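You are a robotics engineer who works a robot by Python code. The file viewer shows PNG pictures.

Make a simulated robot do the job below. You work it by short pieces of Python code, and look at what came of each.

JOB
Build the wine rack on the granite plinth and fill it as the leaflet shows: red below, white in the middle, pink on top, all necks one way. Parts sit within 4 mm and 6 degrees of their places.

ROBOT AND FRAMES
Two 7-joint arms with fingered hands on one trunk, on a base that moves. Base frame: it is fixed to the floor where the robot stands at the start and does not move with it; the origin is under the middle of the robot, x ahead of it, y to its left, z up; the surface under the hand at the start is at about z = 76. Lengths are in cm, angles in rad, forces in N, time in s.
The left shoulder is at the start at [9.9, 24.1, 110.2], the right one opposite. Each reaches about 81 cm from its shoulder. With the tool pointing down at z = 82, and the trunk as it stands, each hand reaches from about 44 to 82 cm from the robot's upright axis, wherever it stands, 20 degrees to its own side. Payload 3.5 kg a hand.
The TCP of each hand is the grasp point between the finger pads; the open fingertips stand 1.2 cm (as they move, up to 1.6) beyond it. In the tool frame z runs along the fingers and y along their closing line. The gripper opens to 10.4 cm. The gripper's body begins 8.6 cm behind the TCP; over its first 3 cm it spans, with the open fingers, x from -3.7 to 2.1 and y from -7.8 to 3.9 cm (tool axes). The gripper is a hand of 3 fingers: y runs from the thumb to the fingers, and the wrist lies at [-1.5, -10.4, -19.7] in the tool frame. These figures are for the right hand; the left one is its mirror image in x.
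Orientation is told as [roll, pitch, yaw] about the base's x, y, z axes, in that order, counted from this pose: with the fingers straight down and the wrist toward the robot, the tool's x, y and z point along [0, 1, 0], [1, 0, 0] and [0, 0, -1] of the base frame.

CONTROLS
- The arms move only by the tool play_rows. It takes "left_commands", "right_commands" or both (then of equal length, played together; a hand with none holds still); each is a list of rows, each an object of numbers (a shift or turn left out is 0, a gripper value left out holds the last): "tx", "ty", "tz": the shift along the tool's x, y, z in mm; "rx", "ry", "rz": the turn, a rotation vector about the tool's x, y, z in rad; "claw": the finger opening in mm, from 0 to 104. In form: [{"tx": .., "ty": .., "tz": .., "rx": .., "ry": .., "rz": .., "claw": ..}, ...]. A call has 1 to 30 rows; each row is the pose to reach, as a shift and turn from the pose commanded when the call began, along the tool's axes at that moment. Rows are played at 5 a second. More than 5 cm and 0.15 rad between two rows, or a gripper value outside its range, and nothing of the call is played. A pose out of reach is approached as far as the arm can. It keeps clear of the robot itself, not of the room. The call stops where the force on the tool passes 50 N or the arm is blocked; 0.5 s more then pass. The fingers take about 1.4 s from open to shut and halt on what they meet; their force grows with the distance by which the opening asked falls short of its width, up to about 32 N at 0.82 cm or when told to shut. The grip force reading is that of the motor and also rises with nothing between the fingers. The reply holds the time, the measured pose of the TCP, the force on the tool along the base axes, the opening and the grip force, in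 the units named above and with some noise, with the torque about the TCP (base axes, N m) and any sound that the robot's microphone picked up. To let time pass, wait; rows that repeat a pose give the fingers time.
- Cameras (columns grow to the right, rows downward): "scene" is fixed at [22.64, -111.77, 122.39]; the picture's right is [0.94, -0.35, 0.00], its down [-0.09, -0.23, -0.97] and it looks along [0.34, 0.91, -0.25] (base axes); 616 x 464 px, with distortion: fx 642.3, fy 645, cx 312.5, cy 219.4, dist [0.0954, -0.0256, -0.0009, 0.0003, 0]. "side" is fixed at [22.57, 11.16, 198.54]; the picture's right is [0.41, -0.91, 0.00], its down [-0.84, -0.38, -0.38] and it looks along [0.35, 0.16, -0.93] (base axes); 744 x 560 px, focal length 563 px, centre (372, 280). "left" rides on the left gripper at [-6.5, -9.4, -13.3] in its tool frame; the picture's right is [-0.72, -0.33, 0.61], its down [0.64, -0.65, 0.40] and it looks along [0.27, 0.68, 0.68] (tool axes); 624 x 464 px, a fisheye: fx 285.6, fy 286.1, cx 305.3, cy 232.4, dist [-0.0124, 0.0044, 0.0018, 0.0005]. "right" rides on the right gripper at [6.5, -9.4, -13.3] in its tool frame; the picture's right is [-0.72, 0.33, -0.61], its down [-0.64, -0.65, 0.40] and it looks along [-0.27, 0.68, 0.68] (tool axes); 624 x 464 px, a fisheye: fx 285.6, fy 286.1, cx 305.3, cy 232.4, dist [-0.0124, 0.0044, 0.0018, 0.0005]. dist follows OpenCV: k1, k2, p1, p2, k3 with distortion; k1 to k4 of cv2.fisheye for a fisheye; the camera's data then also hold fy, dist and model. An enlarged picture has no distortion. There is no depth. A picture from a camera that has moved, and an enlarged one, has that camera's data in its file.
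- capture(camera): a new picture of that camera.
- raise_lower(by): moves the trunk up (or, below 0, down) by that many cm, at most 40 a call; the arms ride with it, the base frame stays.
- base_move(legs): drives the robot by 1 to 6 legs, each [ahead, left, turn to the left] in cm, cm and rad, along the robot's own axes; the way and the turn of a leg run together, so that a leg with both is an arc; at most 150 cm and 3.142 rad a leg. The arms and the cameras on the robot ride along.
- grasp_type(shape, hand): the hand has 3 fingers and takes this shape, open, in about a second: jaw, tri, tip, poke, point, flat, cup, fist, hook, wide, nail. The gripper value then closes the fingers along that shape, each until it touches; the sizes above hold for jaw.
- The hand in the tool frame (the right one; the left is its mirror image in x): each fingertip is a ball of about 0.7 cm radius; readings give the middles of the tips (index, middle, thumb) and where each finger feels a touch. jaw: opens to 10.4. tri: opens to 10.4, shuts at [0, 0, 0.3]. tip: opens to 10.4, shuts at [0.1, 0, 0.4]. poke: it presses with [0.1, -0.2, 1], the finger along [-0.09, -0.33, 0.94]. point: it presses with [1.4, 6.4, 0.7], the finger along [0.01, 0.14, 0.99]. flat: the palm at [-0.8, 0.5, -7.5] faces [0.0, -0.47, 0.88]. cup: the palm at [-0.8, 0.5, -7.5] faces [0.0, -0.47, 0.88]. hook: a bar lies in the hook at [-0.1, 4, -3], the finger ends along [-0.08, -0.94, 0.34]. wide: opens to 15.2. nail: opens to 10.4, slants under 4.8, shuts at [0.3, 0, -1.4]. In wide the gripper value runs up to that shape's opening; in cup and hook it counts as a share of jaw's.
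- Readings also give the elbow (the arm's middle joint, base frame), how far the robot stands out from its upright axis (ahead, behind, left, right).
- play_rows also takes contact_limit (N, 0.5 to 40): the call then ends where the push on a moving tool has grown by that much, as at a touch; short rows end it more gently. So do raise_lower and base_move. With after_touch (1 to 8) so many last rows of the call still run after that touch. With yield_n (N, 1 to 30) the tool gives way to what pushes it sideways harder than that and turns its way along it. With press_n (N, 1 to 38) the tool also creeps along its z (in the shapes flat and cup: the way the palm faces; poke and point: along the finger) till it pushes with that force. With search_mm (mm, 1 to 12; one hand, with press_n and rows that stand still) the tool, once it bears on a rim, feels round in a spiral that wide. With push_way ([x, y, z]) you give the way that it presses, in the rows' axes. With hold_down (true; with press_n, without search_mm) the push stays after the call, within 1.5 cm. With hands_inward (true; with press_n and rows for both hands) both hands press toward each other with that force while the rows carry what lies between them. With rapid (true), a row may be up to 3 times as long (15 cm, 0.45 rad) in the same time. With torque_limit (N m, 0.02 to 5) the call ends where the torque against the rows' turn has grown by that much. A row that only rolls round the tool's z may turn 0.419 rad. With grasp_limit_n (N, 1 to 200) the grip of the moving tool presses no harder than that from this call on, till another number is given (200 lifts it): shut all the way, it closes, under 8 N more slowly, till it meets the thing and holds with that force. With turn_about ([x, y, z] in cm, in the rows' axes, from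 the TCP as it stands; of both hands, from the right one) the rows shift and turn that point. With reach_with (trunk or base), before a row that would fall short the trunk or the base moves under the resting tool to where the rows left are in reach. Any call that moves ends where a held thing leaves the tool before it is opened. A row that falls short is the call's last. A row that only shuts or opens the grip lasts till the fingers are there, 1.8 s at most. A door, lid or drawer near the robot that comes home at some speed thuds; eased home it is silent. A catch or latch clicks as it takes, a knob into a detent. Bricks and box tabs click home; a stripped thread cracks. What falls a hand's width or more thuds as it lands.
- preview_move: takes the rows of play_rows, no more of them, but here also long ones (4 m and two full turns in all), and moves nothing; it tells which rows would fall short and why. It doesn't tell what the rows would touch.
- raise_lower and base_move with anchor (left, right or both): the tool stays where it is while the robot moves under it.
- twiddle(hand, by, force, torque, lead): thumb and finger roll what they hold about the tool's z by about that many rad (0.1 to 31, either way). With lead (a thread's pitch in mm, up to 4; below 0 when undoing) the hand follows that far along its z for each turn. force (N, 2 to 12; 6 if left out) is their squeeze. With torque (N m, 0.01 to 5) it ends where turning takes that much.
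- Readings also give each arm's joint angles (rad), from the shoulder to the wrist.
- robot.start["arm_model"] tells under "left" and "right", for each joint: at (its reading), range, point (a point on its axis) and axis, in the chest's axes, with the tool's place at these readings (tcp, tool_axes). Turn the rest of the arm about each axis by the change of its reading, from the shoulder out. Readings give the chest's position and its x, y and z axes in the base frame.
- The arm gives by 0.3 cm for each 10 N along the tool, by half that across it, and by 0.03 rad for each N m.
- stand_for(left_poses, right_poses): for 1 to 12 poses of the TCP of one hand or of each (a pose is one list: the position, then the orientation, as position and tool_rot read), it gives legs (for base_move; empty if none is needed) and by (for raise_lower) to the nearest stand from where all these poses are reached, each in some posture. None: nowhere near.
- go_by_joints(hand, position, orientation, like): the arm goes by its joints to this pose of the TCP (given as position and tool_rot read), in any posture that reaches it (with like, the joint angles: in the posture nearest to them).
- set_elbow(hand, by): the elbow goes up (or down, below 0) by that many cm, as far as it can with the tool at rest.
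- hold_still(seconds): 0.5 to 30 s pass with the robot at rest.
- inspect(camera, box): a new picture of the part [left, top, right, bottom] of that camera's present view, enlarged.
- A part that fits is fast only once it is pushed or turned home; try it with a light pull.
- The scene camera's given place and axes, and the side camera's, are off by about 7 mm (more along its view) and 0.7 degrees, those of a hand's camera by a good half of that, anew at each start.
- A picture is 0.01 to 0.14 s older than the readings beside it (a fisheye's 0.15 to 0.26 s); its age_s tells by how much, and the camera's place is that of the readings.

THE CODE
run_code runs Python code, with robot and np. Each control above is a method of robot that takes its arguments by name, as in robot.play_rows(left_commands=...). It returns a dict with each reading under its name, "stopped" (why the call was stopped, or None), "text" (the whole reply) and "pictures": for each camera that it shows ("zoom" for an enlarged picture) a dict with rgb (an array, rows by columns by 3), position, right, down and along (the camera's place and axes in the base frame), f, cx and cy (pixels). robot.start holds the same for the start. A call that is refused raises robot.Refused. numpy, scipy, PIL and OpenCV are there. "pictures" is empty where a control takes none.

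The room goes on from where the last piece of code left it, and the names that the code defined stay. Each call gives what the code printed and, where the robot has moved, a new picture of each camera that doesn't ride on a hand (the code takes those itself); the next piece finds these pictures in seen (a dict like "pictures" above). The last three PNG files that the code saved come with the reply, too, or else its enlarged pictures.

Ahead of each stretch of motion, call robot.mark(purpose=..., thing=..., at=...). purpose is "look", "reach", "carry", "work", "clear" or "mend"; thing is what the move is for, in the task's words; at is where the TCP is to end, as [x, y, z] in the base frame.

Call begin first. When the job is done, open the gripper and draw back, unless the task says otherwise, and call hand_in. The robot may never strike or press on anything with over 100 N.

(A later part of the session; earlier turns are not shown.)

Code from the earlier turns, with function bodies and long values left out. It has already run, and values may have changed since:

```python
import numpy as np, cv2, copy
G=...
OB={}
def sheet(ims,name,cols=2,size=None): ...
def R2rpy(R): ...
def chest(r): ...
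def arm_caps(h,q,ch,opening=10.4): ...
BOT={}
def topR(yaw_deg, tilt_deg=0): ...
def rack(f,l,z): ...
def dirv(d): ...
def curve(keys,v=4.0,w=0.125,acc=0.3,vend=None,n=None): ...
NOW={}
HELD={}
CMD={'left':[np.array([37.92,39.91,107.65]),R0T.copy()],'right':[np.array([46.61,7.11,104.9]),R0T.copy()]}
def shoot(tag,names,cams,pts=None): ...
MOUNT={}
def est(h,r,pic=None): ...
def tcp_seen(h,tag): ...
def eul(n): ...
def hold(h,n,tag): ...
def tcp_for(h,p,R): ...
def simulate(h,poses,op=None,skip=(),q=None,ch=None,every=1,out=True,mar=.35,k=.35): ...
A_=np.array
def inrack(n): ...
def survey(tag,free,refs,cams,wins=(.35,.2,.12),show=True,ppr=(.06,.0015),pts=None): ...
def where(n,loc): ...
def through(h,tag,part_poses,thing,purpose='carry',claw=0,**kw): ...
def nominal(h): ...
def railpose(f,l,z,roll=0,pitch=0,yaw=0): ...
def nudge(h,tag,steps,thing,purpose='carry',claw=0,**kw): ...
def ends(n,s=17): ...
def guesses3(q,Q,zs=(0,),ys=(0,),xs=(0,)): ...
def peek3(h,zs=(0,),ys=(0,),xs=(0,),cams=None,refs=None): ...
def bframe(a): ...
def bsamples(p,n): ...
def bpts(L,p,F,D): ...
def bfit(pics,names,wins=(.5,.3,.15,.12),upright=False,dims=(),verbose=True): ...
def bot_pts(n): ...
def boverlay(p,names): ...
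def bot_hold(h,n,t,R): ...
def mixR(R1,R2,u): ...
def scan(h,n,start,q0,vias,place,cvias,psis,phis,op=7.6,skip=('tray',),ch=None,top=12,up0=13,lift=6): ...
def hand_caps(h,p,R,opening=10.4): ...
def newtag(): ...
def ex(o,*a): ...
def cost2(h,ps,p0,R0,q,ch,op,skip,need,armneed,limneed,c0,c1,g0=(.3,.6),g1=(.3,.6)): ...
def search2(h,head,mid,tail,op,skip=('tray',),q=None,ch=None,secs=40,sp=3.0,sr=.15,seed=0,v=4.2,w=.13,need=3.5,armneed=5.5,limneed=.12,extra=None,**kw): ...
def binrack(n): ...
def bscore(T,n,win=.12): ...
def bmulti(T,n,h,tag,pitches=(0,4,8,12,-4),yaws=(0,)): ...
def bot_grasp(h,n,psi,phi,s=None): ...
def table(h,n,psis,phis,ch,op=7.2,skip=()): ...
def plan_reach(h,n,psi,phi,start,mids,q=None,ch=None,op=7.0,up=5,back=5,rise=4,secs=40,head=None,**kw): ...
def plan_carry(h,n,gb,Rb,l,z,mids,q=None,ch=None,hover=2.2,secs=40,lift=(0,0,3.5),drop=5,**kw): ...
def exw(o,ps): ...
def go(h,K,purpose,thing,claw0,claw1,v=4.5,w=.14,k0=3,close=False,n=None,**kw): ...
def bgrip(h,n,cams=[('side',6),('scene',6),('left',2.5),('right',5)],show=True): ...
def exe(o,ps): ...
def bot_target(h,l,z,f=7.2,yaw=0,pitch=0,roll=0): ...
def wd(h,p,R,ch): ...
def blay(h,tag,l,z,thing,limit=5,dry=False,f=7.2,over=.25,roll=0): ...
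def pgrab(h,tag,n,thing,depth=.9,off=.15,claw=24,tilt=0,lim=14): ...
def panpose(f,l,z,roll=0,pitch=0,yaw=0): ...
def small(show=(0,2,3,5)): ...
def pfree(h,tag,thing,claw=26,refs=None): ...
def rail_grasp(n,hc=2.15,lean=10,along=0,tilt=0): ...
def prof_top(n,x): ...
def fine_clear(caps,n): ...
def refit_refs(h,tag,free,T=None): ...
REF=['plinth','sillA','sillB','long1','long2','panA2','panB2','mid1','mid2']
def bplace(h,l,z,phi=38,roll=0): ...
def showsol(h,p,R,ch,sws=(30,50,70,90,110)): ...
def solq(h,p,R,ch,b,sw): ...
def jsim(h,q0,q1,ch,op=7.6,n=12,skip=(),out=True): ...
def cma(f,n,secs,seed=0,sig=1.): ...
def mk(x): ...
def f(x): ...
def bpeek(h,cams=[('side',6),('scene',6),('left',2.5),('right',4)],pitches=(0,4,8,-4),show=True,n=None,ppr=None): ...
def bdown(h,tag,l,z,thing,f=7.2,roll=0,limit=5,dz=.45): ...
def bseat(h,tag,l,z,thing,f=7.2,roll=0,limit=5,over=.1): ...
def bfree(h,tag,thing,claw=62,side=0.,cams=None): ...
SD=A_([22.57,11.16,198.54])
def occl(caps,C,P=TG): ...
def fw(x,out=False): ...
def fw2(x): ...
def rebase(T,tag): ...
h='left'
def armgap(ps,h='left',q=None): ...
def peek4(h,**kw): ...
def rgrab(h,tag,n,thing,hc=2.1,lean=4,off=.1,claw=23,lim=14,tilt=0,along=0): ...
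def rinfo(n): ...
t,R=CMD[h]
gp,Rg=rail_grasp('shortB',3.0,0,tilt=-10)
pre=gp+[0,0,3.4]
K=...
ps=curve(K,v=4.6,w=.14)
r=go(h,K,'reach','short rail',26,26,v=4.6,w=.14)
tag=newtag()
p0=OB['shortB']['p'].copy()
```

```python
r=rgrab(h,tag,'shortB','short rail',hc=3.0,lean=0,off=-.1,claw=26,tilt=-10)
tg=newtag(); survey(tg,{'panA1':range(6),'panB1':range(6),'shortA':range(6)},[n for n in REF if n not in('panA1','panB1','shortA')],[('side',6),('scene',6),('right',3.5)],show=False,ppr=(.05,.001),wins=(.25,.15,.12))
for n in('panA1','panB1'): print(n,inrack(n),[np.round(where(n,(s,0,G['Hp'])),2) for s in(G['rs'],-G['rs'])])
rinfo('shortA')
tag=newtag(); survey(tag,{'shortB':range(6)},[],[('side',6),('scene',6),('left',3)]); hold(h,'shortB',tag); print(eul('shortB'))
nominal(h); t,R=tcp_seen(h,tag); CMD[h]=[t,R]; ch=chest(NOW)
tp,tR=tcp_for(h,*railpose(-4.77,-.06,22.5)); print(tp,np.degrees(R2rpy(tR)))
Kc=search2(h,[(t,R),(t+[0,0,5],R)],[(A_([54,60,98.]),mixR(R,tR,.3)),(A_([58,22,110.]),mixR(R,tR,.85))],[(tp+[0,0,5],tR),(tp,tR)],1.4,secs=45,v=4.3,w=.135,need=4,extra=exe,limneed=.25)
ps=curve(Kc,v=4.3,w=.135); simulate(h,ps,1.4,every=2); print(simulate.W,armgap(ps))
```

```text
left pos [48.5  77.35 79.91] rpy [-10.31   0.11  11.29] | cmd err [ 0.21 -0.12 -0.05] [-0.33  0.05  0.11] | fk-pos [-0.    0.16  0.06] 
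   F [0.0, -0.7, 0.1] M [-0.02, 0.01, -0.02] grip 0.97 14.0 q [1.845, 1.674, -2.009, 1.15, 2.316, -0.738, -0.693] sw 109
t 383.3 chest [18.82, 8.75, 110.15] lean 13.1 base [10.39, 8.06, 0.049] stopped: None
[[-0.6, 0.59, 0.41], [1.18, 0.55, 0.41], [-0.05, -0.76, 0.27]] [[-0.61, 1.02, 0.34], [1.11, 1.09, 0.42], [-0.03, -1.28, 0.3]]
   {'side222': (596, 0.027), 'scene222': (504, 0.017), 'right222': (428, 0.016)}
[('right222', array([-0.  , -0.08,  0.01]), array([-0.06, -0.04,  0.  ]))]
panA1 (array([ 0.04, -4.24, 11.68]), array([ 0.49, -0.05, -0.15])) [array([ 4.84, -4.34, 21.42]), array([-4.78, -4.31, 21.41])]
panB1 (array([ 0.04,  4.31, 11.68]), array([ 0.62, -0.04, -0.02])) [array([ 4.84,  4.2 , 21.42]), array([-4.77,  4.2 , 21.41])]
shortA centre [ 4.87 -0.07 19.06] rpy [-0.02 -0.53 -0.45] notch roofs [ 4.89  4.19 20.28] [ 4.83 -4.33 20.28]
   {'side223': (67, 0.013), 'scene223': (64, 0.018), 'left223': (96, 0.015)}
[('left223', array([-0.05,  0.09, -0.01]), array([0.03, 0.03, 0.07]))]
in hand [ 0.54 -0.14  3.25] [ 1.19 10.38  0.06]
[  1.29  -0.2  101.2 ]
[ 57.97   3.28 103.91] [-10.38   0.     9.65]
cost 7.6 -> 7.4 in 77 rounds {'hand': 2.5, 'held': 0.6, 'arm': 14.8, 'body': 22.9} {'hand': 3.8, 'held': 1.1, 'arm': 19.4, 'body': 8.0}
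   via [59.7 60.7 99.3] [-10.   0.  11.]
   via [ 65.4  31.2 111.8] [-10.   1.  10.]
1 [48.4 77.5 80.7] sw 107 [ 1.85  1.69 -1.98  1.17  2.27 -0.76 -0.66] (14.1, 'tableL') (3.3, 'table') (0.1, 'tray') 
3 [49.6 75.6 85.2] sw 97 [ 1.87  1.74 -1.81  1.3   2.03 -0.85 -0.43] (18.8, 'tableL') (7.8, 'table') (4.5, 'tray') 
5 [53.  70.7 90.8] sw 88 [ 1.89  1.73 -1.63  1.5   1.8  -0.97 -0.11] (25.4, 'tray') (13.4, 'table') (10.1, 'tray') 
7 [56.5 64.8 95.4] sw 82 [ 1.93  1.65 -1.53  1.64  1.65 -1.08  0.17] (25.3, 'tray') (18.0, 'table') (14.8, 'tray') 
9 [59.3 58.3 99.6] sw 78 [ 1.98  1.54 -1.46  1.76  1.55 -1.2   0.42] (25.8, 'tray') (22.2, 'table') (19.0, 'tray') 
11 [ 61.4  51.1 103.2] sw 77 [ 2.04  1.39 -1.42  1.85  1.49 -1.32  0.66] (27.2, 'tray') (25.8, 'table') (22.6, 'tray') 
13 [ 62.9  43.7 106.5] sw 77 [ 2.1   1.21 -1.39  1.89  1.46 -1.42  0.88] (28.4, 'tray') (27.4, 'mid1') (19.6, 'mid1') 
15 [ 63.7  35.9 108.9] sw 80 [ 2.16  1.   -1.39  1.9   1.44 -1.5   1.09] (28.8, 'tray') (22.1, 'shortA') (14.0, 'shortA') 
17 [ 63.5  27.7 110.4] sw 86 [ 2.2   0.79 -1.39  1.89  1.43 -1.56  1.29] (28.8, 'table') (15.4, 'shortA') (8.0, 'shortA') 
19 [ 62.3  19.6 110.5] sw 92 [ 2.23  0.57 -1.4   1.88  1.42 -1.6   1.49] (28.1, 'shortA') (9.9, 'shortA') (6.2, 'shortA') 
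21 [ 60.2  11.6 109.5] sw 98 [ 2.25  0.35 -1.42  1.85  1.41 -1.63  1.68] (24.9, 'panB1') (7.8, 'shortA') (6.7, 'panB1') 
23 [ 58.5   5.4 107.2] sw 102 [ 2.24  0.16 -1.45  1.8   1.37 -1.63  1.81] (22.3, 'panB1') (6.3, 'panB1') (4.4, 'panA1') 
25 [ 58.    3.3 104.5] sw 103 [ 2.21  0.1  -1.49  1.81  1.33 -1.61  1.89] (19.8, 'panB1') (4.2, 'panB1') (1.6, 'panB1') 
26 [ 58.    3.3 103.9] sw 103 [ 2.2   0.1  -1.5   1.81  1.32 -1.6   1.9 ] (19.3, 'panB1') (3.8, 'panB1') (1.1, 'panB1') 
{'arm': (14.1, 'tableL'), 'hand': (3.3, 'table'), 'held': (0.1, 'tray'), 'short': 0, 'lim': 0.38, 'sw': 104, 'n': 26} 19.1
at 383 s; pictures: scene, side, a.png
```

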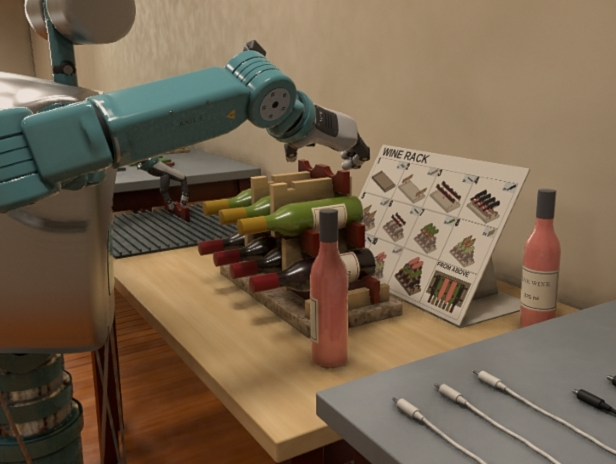

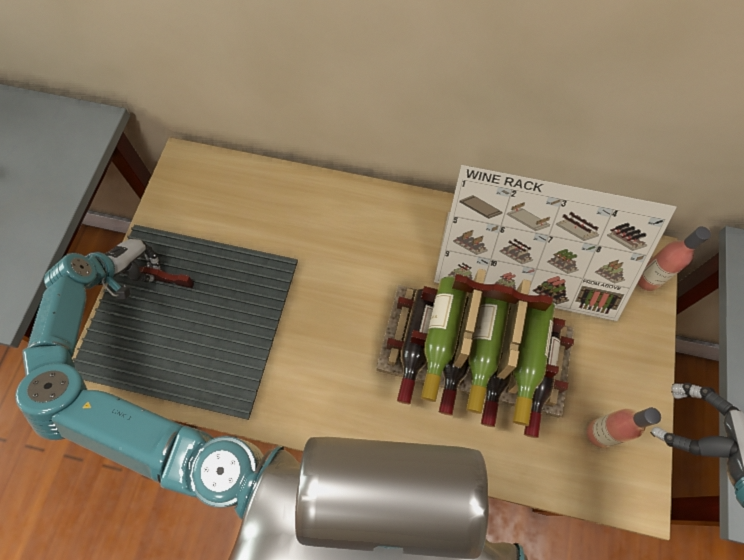

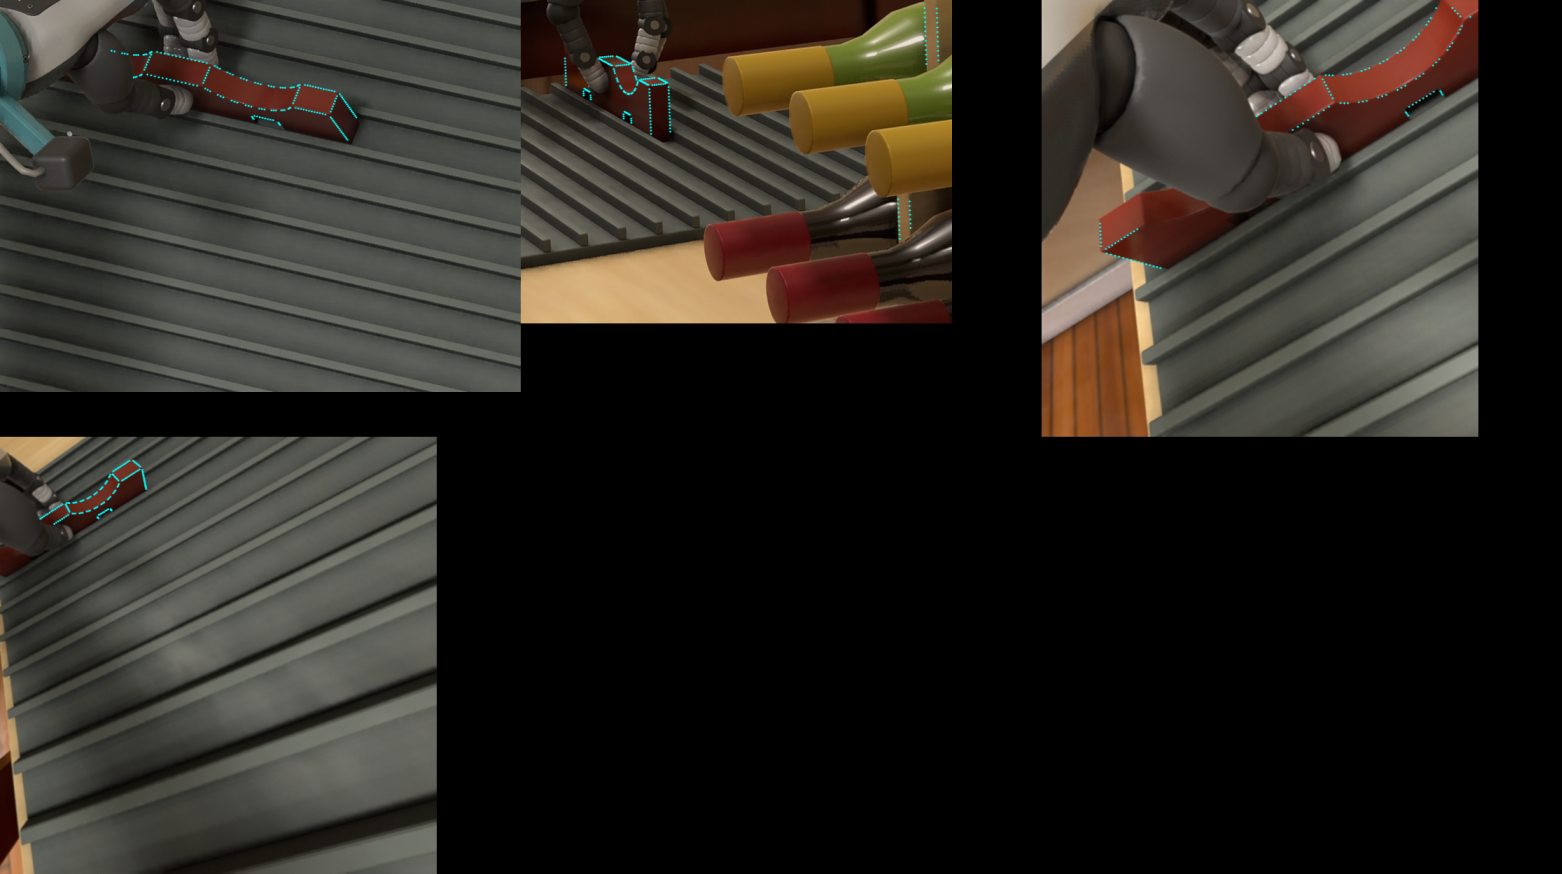

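```python
r=go(h,Kc,'carry','short rail',0,0,v=4.3,w=.135)
tag=peek4(h,xs=(0,4,-4),ys=(0,2,-2)); rinfo('shortB')
```

```text
left pos [ 57.93   3.18 103.9 ] rpy [-10.6    0.     9.63] | cmd err [-0.04 -0.1  -0.01] [-0.22 -0.04 -0.02] | fk-pos [0.12 0.1  0.17] 
   F [1.0, 0.5, -0.7] M [-0.02, 0.01, 0.03] grip 0.97 13.9 q [2.187, 0.101, -1.494, 1.819, 1.307, -1.606, 1.895] sw 103
t 388.9 chest [18.81, 8.67, 110.41] lean 12.9 base [10.39, 8.06, 0.049] stopped: None
[[-0.6, 0.69, 0.46], [1.08, 0.62, 0.5], [-0.02, -0.83, 0.27]] [[-0.61, 1.02, 0.34], [1.11, 1.09, 0.42], [-0.01, -1.27, 0.21]]
[(228, 419), (229, 419), (228, 419), (228, 419), (202, 414), (203, 415), (225, 426), (229, 419), (225, 398)]
   {'side224': (131, 0.032), 'scene224': (286, 0.021), 'left224': (704, 0.039), 'right224': (771, 0.022)}
in hand [ 0.56 -0.12  3.12] [ 1.4  10.57  0.54]
(array([-4.89, -0.11, 22.8 ]), array([ 1.26,  0.01, 89.49]))
cams (array([ 0.01, -0.05,  0.08]), array([ 0.01, -0.01,  0.14])) (array([-0.08, -0.05, -0.09]), array([ 0.07, -0.11, -0.02]))
shortB centre [-4.89 -0.11 22.8 ] rpy [-0.01  1.26 -0.51] notch roofs [-4.83  4.15 24.02] [-4.9  -4.37 24.02]
at 389 s; pictures: scene, side, a.png
```

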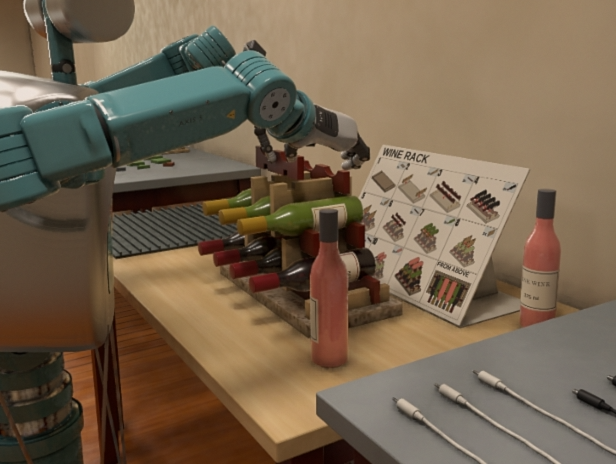

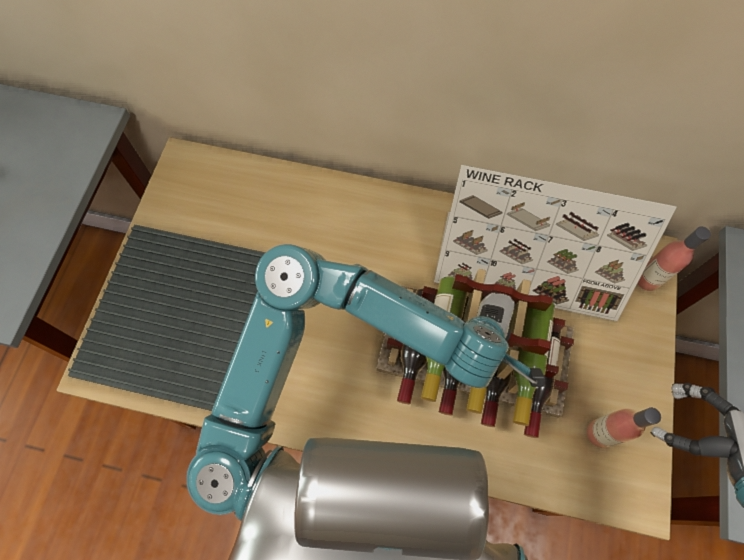

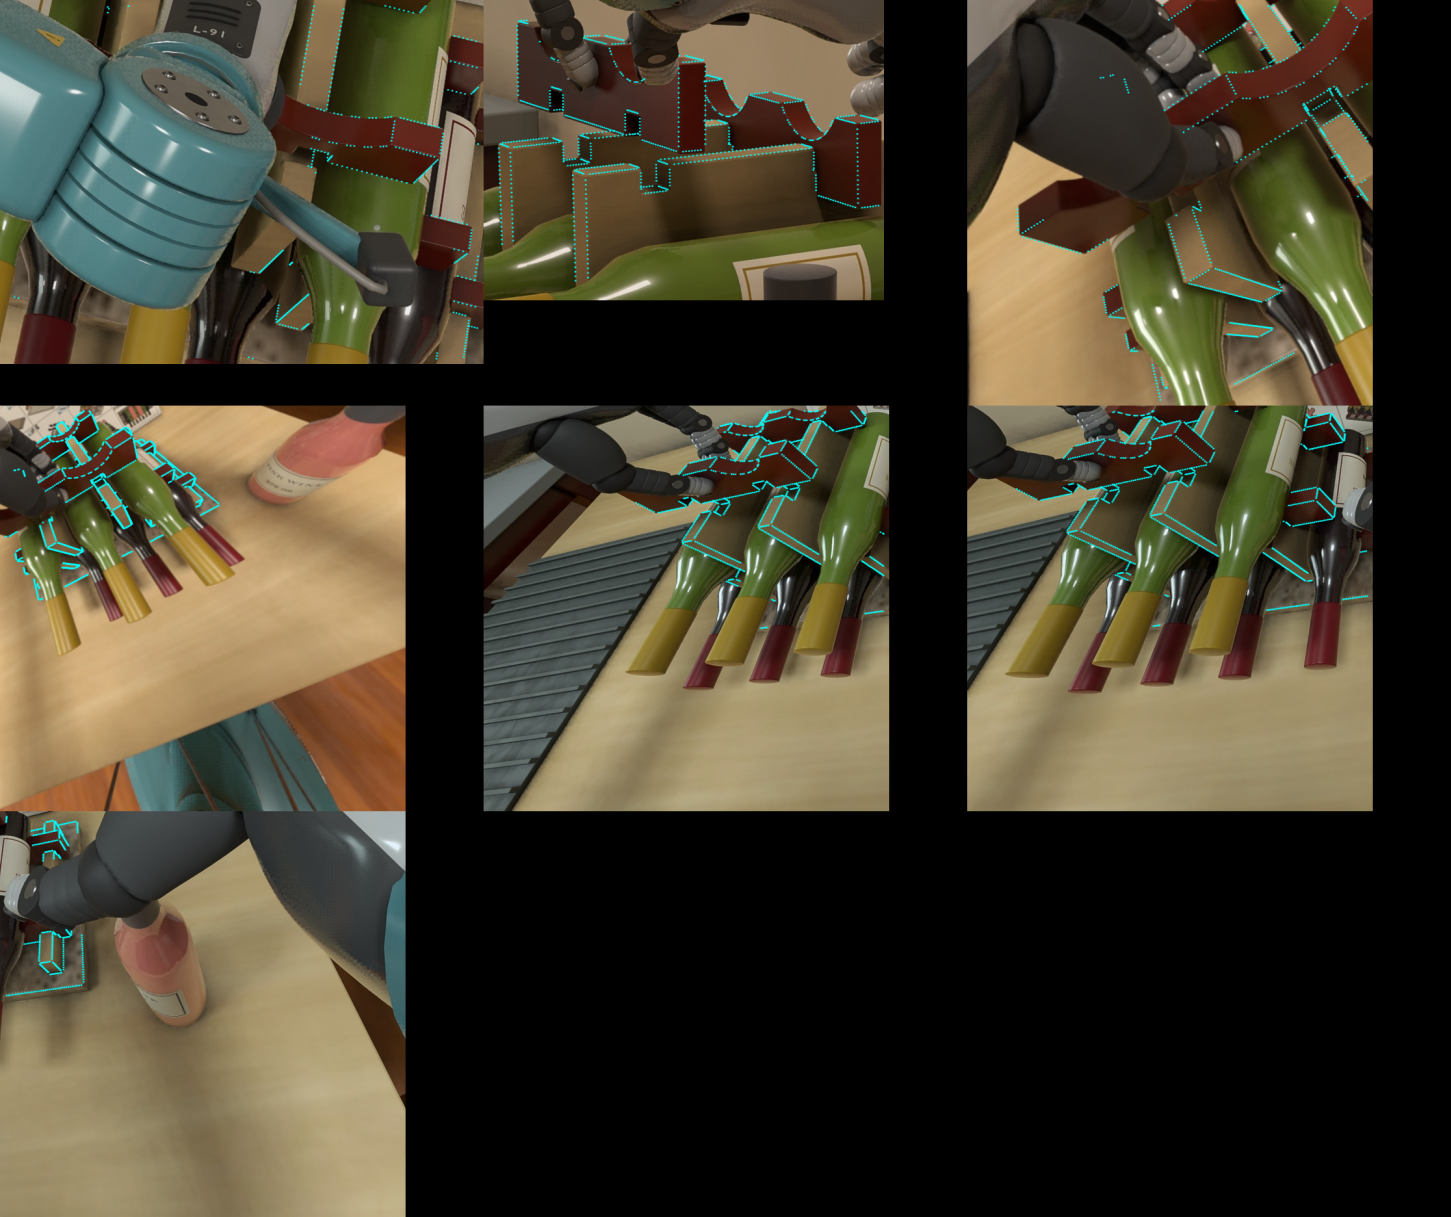

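```python
FR,LR=-4.785,-.055
r=through(h,tag,[railpose(FR,LR,z,pitch=.5,yaw=0) for z in(22.4,21.9,21.4,20.9,20.5)],'short rail',contact_limit=2.5); print(r['stopped'])
tag=peek4(h,xs=(0,2,-2)); rinfo('shortB')
```

```text
left pos [ 57.9    3.19 101.6 ] rpy [-10.43  -0.63  10.26] | cmd err [-0.13 -0.07 -0.18] [ 0.1   0.24 -0.05] | fk-pos [0.1  0.09 0.07] 
   F [0.2, -0.3, -0.4] M [-0.01, 0.03, 0.0] grip 0.98 14.2 q [2.194, 0.096, -1.545, 1.854, 1.285, -1.58, 1.951] sw 105
t 390.3 chest [18.95, 8.66, 109.76] lean 13.3 base [10.39, 8.06, 0.049] stopped: None
[[-0.55, 0.65, 0.43], [1.16, 0.68, 0.4], [0.06, -0.82, 0.27]]
None
[(161, 312), (161, 315), (164, 307)]
   {'side225': (136, 0.036), 'scene225': (255, 0.021), 'left225': (640, 0.036), 'right225': (633, 0.028)}
in hand [ 0.62 -0.09  3.18] [ 1.65 11.65  0.57]
(array([-4.8 , -0.04, 20.47]), array([ 0.72, -1.24, 89.88]))
cams (array([-0.02, -0.01,  0.15]), array([ 0.05, -0.25,  0.  ])) (array([-0.06, -0.02, -0.03]), array([ 0.05, -0.12,  0.  ]))
shortB centre [-4.8  -0.04 20.47] rpy [ 1.24  0.72 -0.11] notch roofs [-4.78  4.2  21.78] [-4.8  -4.32 21.6 ]
at 390 s; pictures: scene, side, a.png
```

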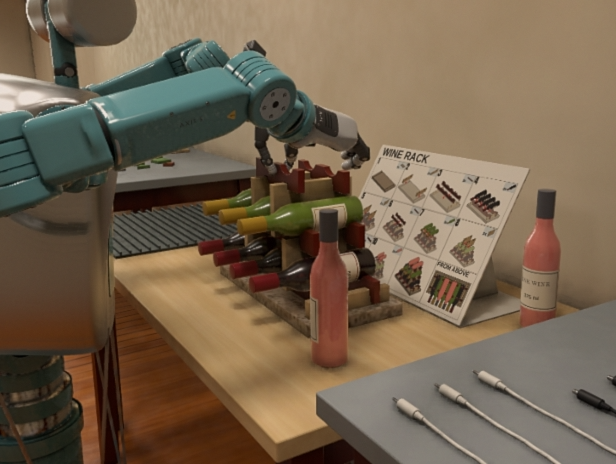

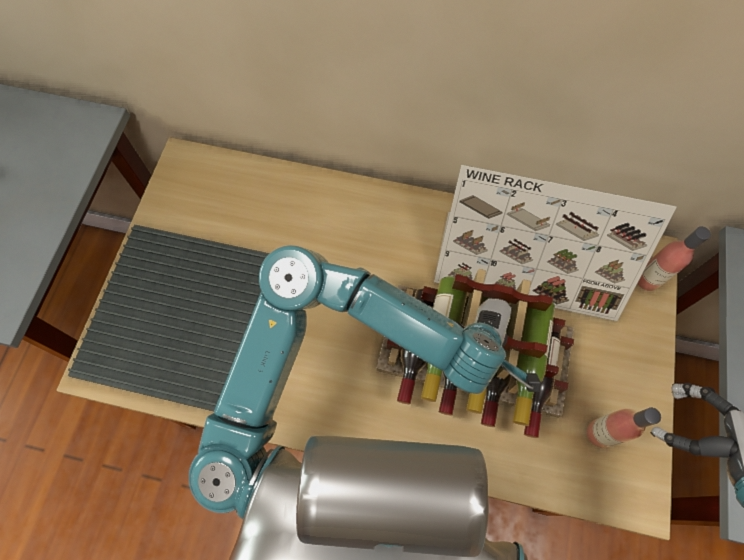

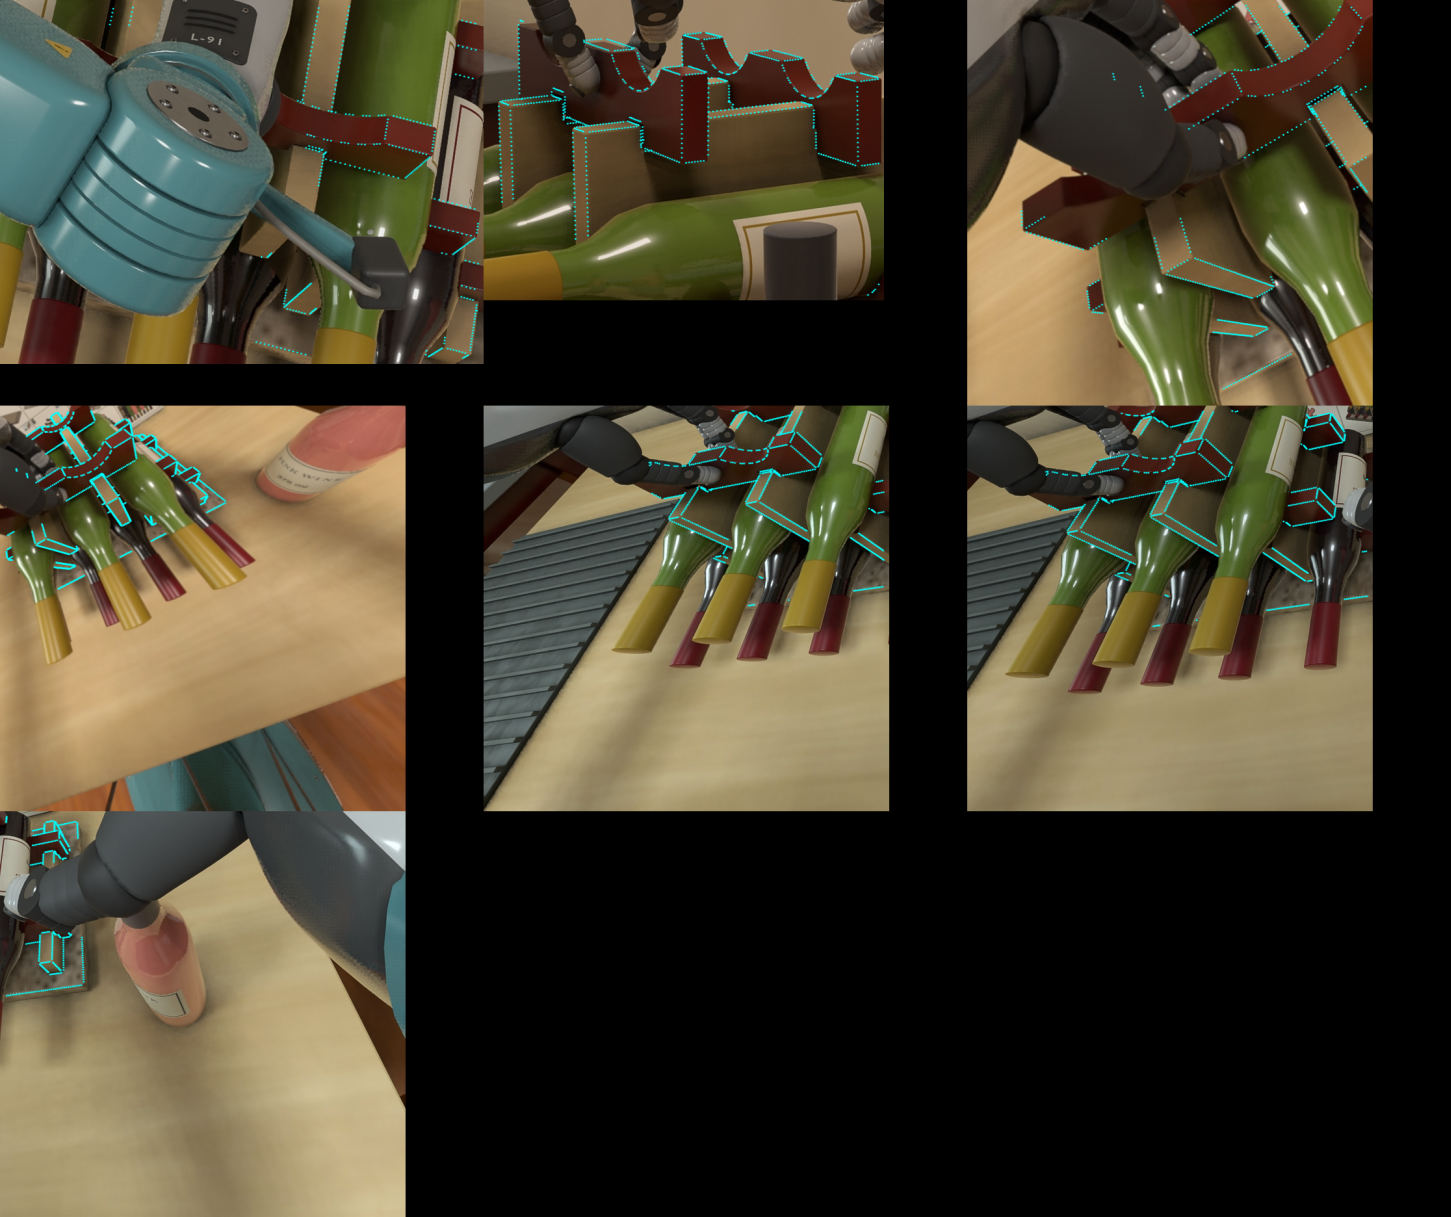

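```python
r=nudge(h,tag,[(.02,.02,dz,rl,0,.05) for dz,rl in((-.12,-.2),(-.4,-.4),(-.8,-.8),(-1.2,-1),(-1.42,-1),(-1.58,-1))],'short rail',contact_limit=3); print(r['stopped'])
tag=peek4(h,xs=(0,2,-2)); rinfo('shortB')
```

```text
left pos [ 58.02   3.35 100.32] rpy [-11.52  -0.74  10.2 ] | cmd err [0. 0. 0.] [0. 0. 0.] | fk-pos [-0.05 -0.07 -0.02] 
   F [0.1, 0.0, 1.7] M [0.02, -0.03, -0.02] grip 0.99 14.0 q [2.164, 0.106, -1.562, 1.885, 1.246, -1.562, 1.984] sw 105
t 392.2 chest [18.93, 8.67, 109.76] lean 13.3 base [10.39, 8.06, 0.049] stopped: stopped in row 6 (left hand): the force on the tool changed by as much as was asked; the commanded pose now lies on the row's line, as far along as the tool got
stopped in row 6 (left hand): the force on the tool changed by as much as was asked; the commanded pose now lies on the row's line, as far along as the tool got
[(257, 337), (257, 337), (258, 337)]
   {'side226': (131, 0.026), 'scene226': (288, 0.021), 'left226': (637, 0.034), 'right226': (671, 0.021)}
in hand [ 0.62 -0.07  3.14] [ 0.63 11.47  0.67]
(array([-4.79, -0.1 , 19.06]), array([-0.3 ,  0.04, 89.93]))
cams (array([-0.02, -0.07,  0.06]), array([ 0.01, -0.14,  0.13])) (array([-0.02, -0.03,  0.01]), array([-0.02, -0.07, -0.  ]))
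shortB centre [-4.79 -0.1  19.06] rpy [-0.04 -0.3  -0.07] notch roofs [-4.79  4.16 20.28] [-4.8  -4.36 20.29]
at 392 s; pictures: scene, side, a.png
```

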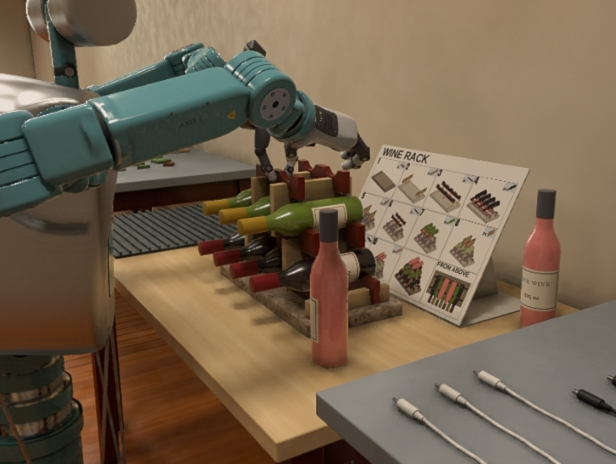

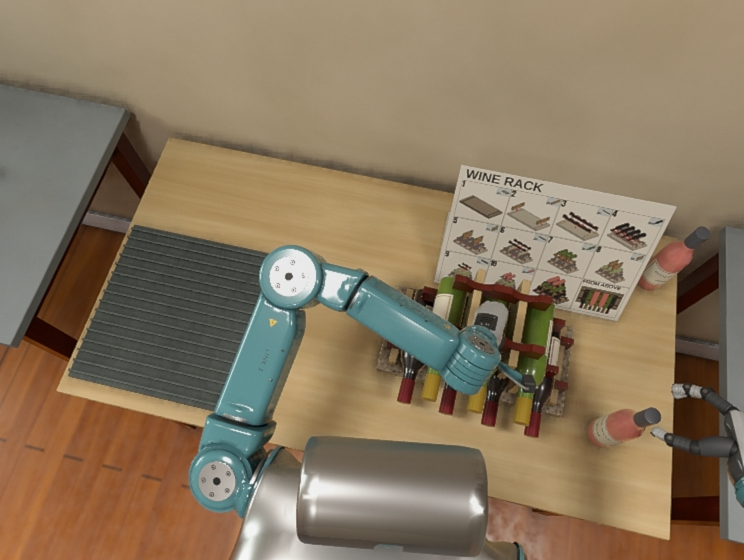

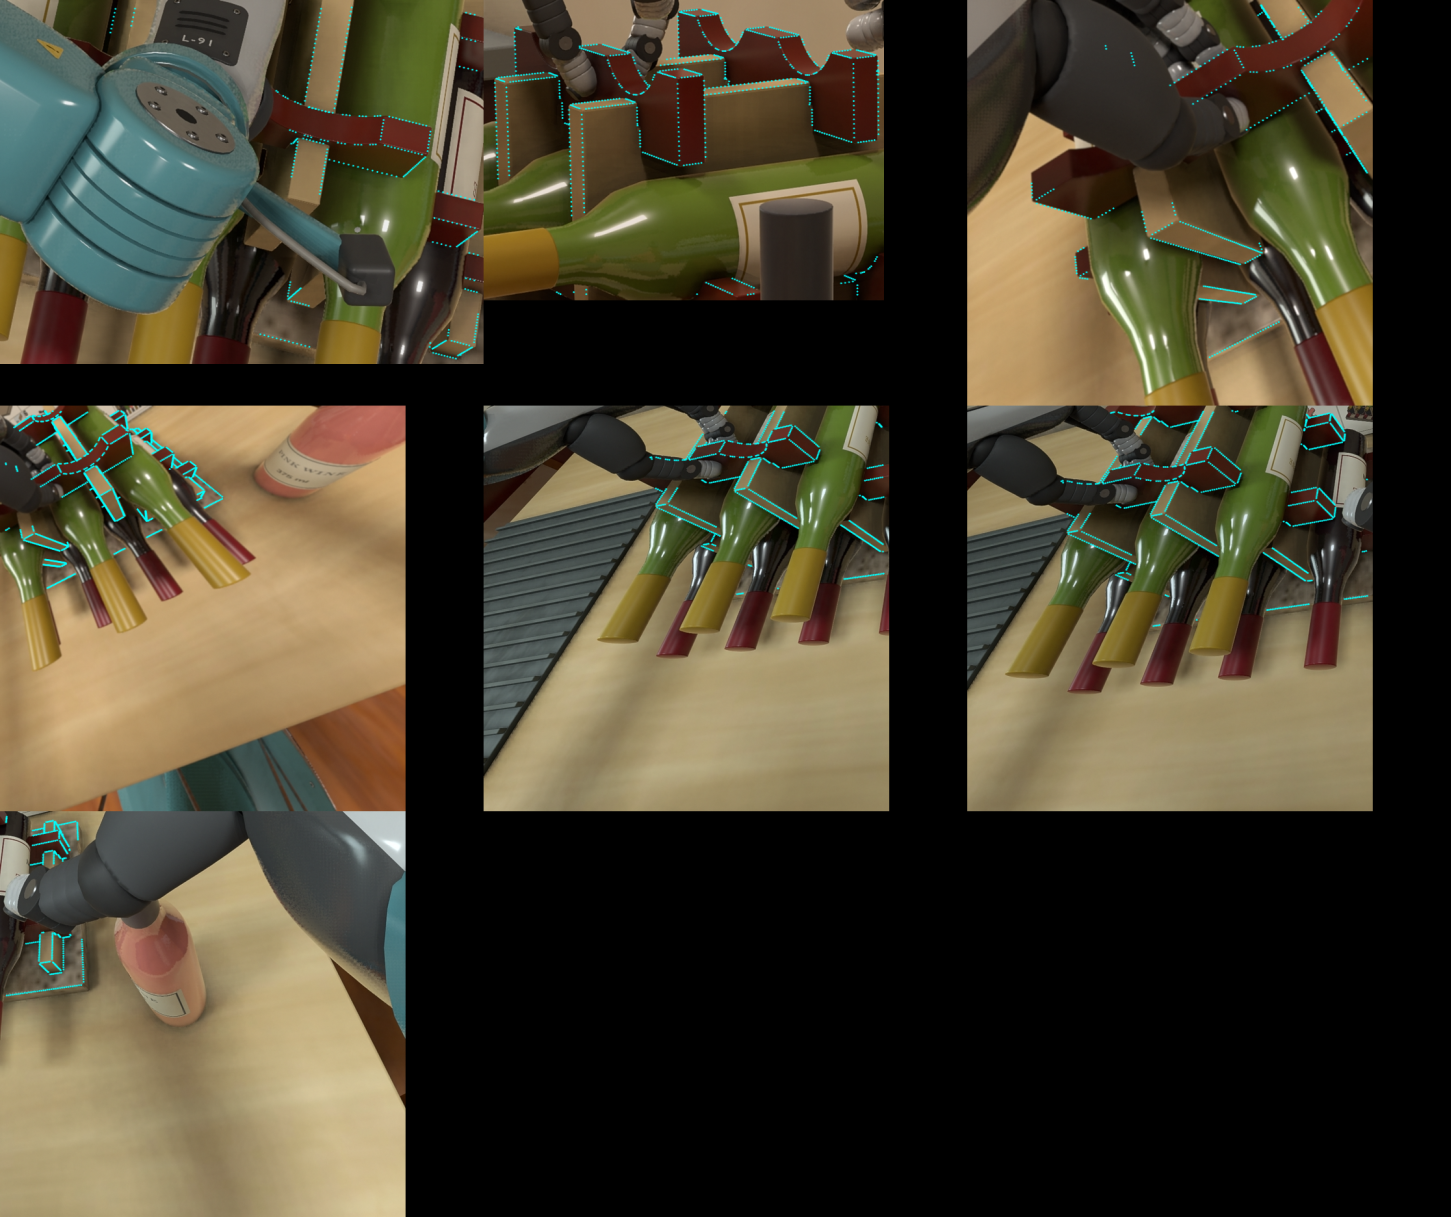

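```python
tag=pfree(h,tag,'short rail',26); rinfo('shortB')
REF.append('shortB'); bpeek.refs=list(REF); ch=chest(NOW); t,R=CMD[h]
for pk,yw,tl in(((54,36,108),-25,-10),((56,38,108),-45,-5),((52,40,106),-35,-10)):
    Rp=topR(yw,tl); pk=A_(pk,float); K=[(t,R),(t+[0,0,5],R),(A_([57,16,110.]),mixR(R,Rp,.35)),(pk,Rp)]
    ps=curve(K,v=4.6,w=.14); q=simulate(h,ps,2.6,out=False); cam=pk+Rp@MOUNT[h][0]; v=rack(0,0,24)-cam; Rc=Rp@MOUNT[h][1]
    print(simulate.W,np.round(q,2),'view angle',np.round(np.degrees(np.arctan2(v@Rc[:,:2],v@Rc[:,2]))),'dist %.0f'%np.linalg.norm(v),'side occl',occl(arm_caps(h,q,ch,10.4),SD))
```

```text
left pos [ 58.02   3.33 100.29] rpy [-11.52  -0.63  10.2 ] | cmd err [ 0.02  0.12 -0.09] [-0.04  0.22 -0.11] | fk-pos [-0.04 -0.06  0.01] 
   F [0.3, -0.4, 0.5] M [0.01, 0.0, -0.04] grip 2.52 0.1 q [2.164, 0.106, -1.562, 1.885, 1.246, -1.562, 1.984] sw 105
t 393.6 chest [18.94, 8.66, 109.77] lean 13.3 base [10.39, 8.06, 0.049] stopped: None
None [[-0.63, 1.98, 0.44], [1.08, 2.02, 0.39], [0.0, -2.07, 0.25]]
   {'side227': (131, 0.029), 'scene227': (279, 0.019), 'left227': (645, 0.038), 'right227': (225, 0.021)}
[('left227', array([-0.02, -0.07,  0.03]), array([ 0.03, -0.12,  0.1 ])), ('right227', array([-0.01, -0.02,  0.  ]), array([ 0.  , -0.03,  0.  ]))]
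shortB (array([-4.78, -0.1 , 19.04]), array([-0.6 ,  0.13, 89.89]))
shortB centre [-4.78 -0.1  19.04] rpy [-0.13 -0.6  -0.11] notch roofs [-4.78  4.17 20.26] [-4.8  -4.35 20.28]
{'arm': (16.4, 'shortB'), 'hand': (0.4, 'shortB'), 'held': (99, ''), 'short': 0, 'lim': 0.36, 'sw': 72, 'n': 12} [ 2.06  1.27 -1.2   2.07  1.84 -1.4   0.46] view angle [ 28. -34.] dist 42 side occl 0.0
{'arm': (16.4, 'shortB'), 'hand': (0.4, 'shortB'), 'held': (99, ''), 'short': 0, 'lim': 0.42, 'sw': 71, 'n': 13} [ 2.    1.21 -1.18  1.87  1.96 -1.45 -0.04] view angle [ 14. -33.] dist 45 side occl 0.0
{'arm': (16.4, 'shortB'), 'hand': (0.4, 'shortB'), 'held': (99, ''), 'short': 0, 'lim': 0.34, 'sw': 72, 'n': 13} [ 1.98  1.41 -1.19  2.03  1.99 -1.39  0.11] view angle [ 18. -36.] dist 47 side occl 0.0
at 394 s; pictures: scene, side, a.png
```

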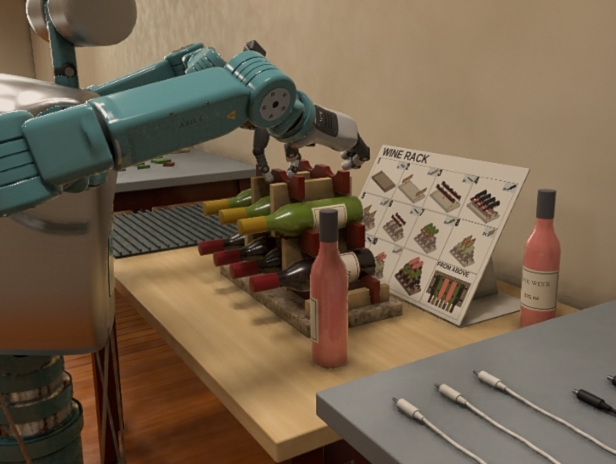

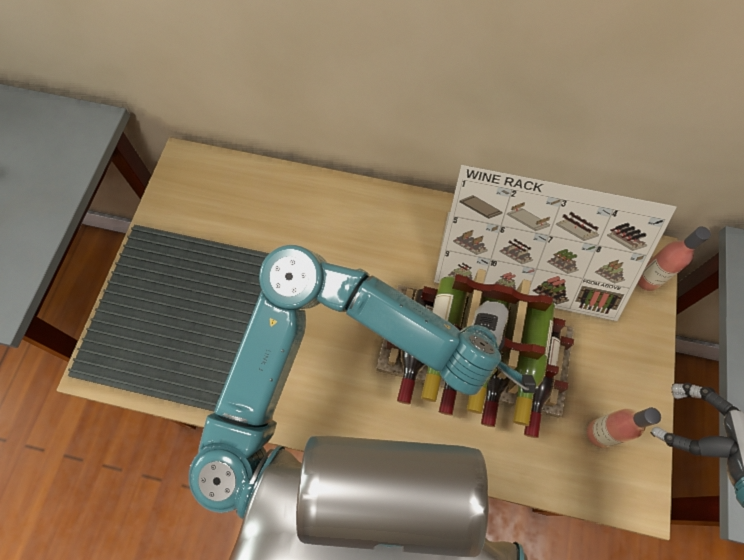

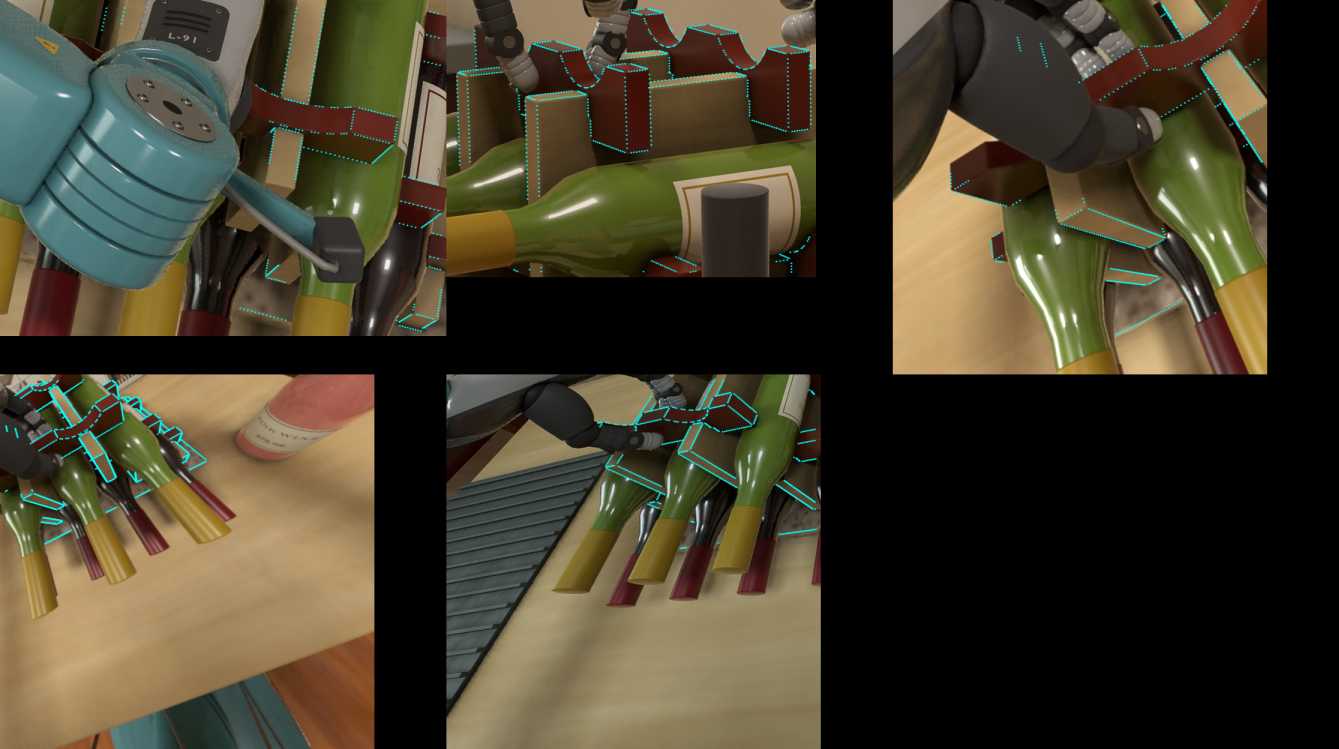

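```python
ZP=19.05+(15.52-9.87); print(ZP)
Rp=topR(-35,-20); pk=A_([56,35,110.]); KL=[(t,R),(t+[0,0,5],R),(A_([57,16,110.]),mixR(R,Rp,.35)),(pk,Rp)]
psL=curve(KL,v=4.6,w=.14); q=simulate('left',psL,2.6,out=False); cam=pk+Rp@MOUNT['left'][0]; v=rack(0,0,24)-cam; Rc=Rp@MOUNT['left'][1]
print(simulate.W,np.round(q,2),'view angle',np.round(np.degrees(np.arctan2(v@Rc[:,:2],v@Rc[:,2]))),'dist %.0f'%np.linalg.norm(v))
h='right'; b0=dict(BOT['p1']); tg=newtag(); T=shoot(tg,[],[('side',6),('scene',6),('right',3)],pts=bot_pts('p1')); rebase(T,tg); bfit(T,['p1'],wins=(.4,.25,.15),upright=True); print(BOT['p1']['p']-b0['p'])
sheet([boverlay(p,['p1']) for p in T][:6],'a.png',3,size=.6)
t,R=est(h,NOW); CMD[h]=[t,R]
for psi in(40,50,60,70,80,90):
    gb,Rb=bot_grasp(h,'p1',psi,37); K=[(t,R),(gb-dirv(psi)*11+[0,0,16],mixR(R,Rb,.7)),(gb-dirv(psi)*5+[0,0,4],Rb),(gb,Rb)]
    ps=curve(K,v=4.5,w=.14); qg=simulate(h,ps,7.8,out=False); W=simulate.W
    bot_hold(h,'p1',gb,Rb); tp,tR=bot_target(h,4.18,ZP,roll=4); hov=tp+[0,0,2.4]
    Kc=[(gb,Rb),(gb+[0,0,4],Rb),(A_([59,-22,102.]),mixR(Rb,tR,.25)),(A_([61,-6,114.]),mixR(Rb,tR,.85)),(hov+[0,0,5],tR),(hov,tR)]
    ps2=curve(Kc,v=4.,w=.125); qh=simulate(h,ps2,5.2,q=qg,out=False); HELD.pop(h)
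    print(psi,W,np.round(qg,2)); print('    ',simulate.W,np.round(qh,2))
```

```text
24.700000000000003
{'arm': (16.4, 'shortB'), 'hand': (0.4, 'shortB'), 'held': (99, ''), 'short': 0, 'lim': 0.43, 'sw': 69, 'n': 12} [ 1.96  1.16 -1.12  1.81  2.04 -1.44  0.24] view angle [ 21. -24.] dist 44
p1 [ 56.61 -26.16  75.82] [0. 0. 1.] sd [0.01 0.01] {'side': (94, 111), 'scene': (102, 117), 'right': (26, 50)}
[-0.01  0.    0.  ]
40 {'arm': (12.3, 'p1'), 'hand': (0.8, 'p1'), 'held': (99, ''), 'short': np.float64(1.34), 'lim': 0.03, 'sw': 129, 'n': 11} [ 0.39  1.81 -1.02  2.47  2.69  0.9   0.09]
     {'arm': (14.1, 'table'), 'hand': (3.4, 'shortB'), 'held': (-0.4, 'table'), 'short': np.float64(2.11), 'lim': 0.04, 'sw': 124, 'n': 28} [-0.45  2.53  0.96  2.12  1.87 -0.33 -0.46]
50 {'arm': (12.3, 'p1'), 'hand': (0.9, 'p1'), 'held': (99, ''), 'short': 0, 'lim': 0.11, 'sw': 131, 'n': 11} [ 0.53  1.86 -1.14  2.38  2.49  0.63  0.2 ]
     {'arm': (14.3, 'table'), 'hand': (3.4, 'shortB'), 'held': (-0.4, 'table'), 'short': 0, 'lim': 0.03, 'sw': 125, 'n': 27} [-0.44  2.53  0.96  2.12  1.87 -0.32 -0.47]
60 {'arm': (12.3, 'p1'), 'hand': (0.9, 'p1'), 'held': (99, ''), 'short': 0, 'lim': 0.25, 'sw': 124, 'n': 11} [ 0.95  1.84 -1.46  2.26  2.29  0.32  0.26]
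     {'arm': (12.8, 'tableR'), 'hand': (3.4, 'shortB'), 'held': (-0.4, 'table'), 'short': 0, 'lim': 0.04, 'sw': 124, 'n': 26} [-0.45  2.52  0.97  2.12  1.85 -0.34 -0.45]
70 {'arm': (9.7, 'tableR'), 'hand': (0.9, 'p1'), 'held': (99, ''), 'short': 0, 'lim': 0.37, 'sw': 109, 'n': 11} [ 1.73  1.86 -2.05  2.14  2.3  -0.07  0.09]
     {'arm': (10.2, 'tableR'), 'hand': (3.4, 'shortB'), 'held': (-0.4, 'table'), 'short': 0, 'lim': 0.28, 'sw': 77, 'n': 25} [ 1.83  0.69 -1.17  2.12  1.42 -1.06 -0.38]
80 {'arm': (7.7, 'tableR'), 'hand': (0.9, 'p1'), 'held': (99, ''), 'short': 0, 'lim': 0.29, 'sw': 106, 'n': 11} [ 1.91  1.83 -2.15  2.01  2.57 -0.32 -0.25]
     {'arm': (8.2, 'tableR'), 'hand': (3.4, 'shortB'), 'held': (-0.4, 'table'), 'short': 0, 'lim': 0.33, 'sw': 91, 'n': 24} [ 2.07  0.74 -1.45  2.12  1.51 -0.86 -0.35]
90 {'arm': (6.2, 'tableR'), 'hand': (0.9, 'p1'), 'held': (99, ''), 'short': 0, 'lim': 0.13, 'sw': 107, 'n': 11} [ 1.91  1.75 -2.14  1.87  2.72 -0.53 -0.45]
     {'arm': (6.8, 'tableR'), 'hand': (3.4, 'shortB'), 'held': (-0.4, 'table'), 'short': 0, 'lim': 0.19, 'sw': 98, 'n': 24} [ 2.22  0.74 -1.62  2.12  1.56 -0.74 -0.35]
at 394 s; pictures: a.png
```

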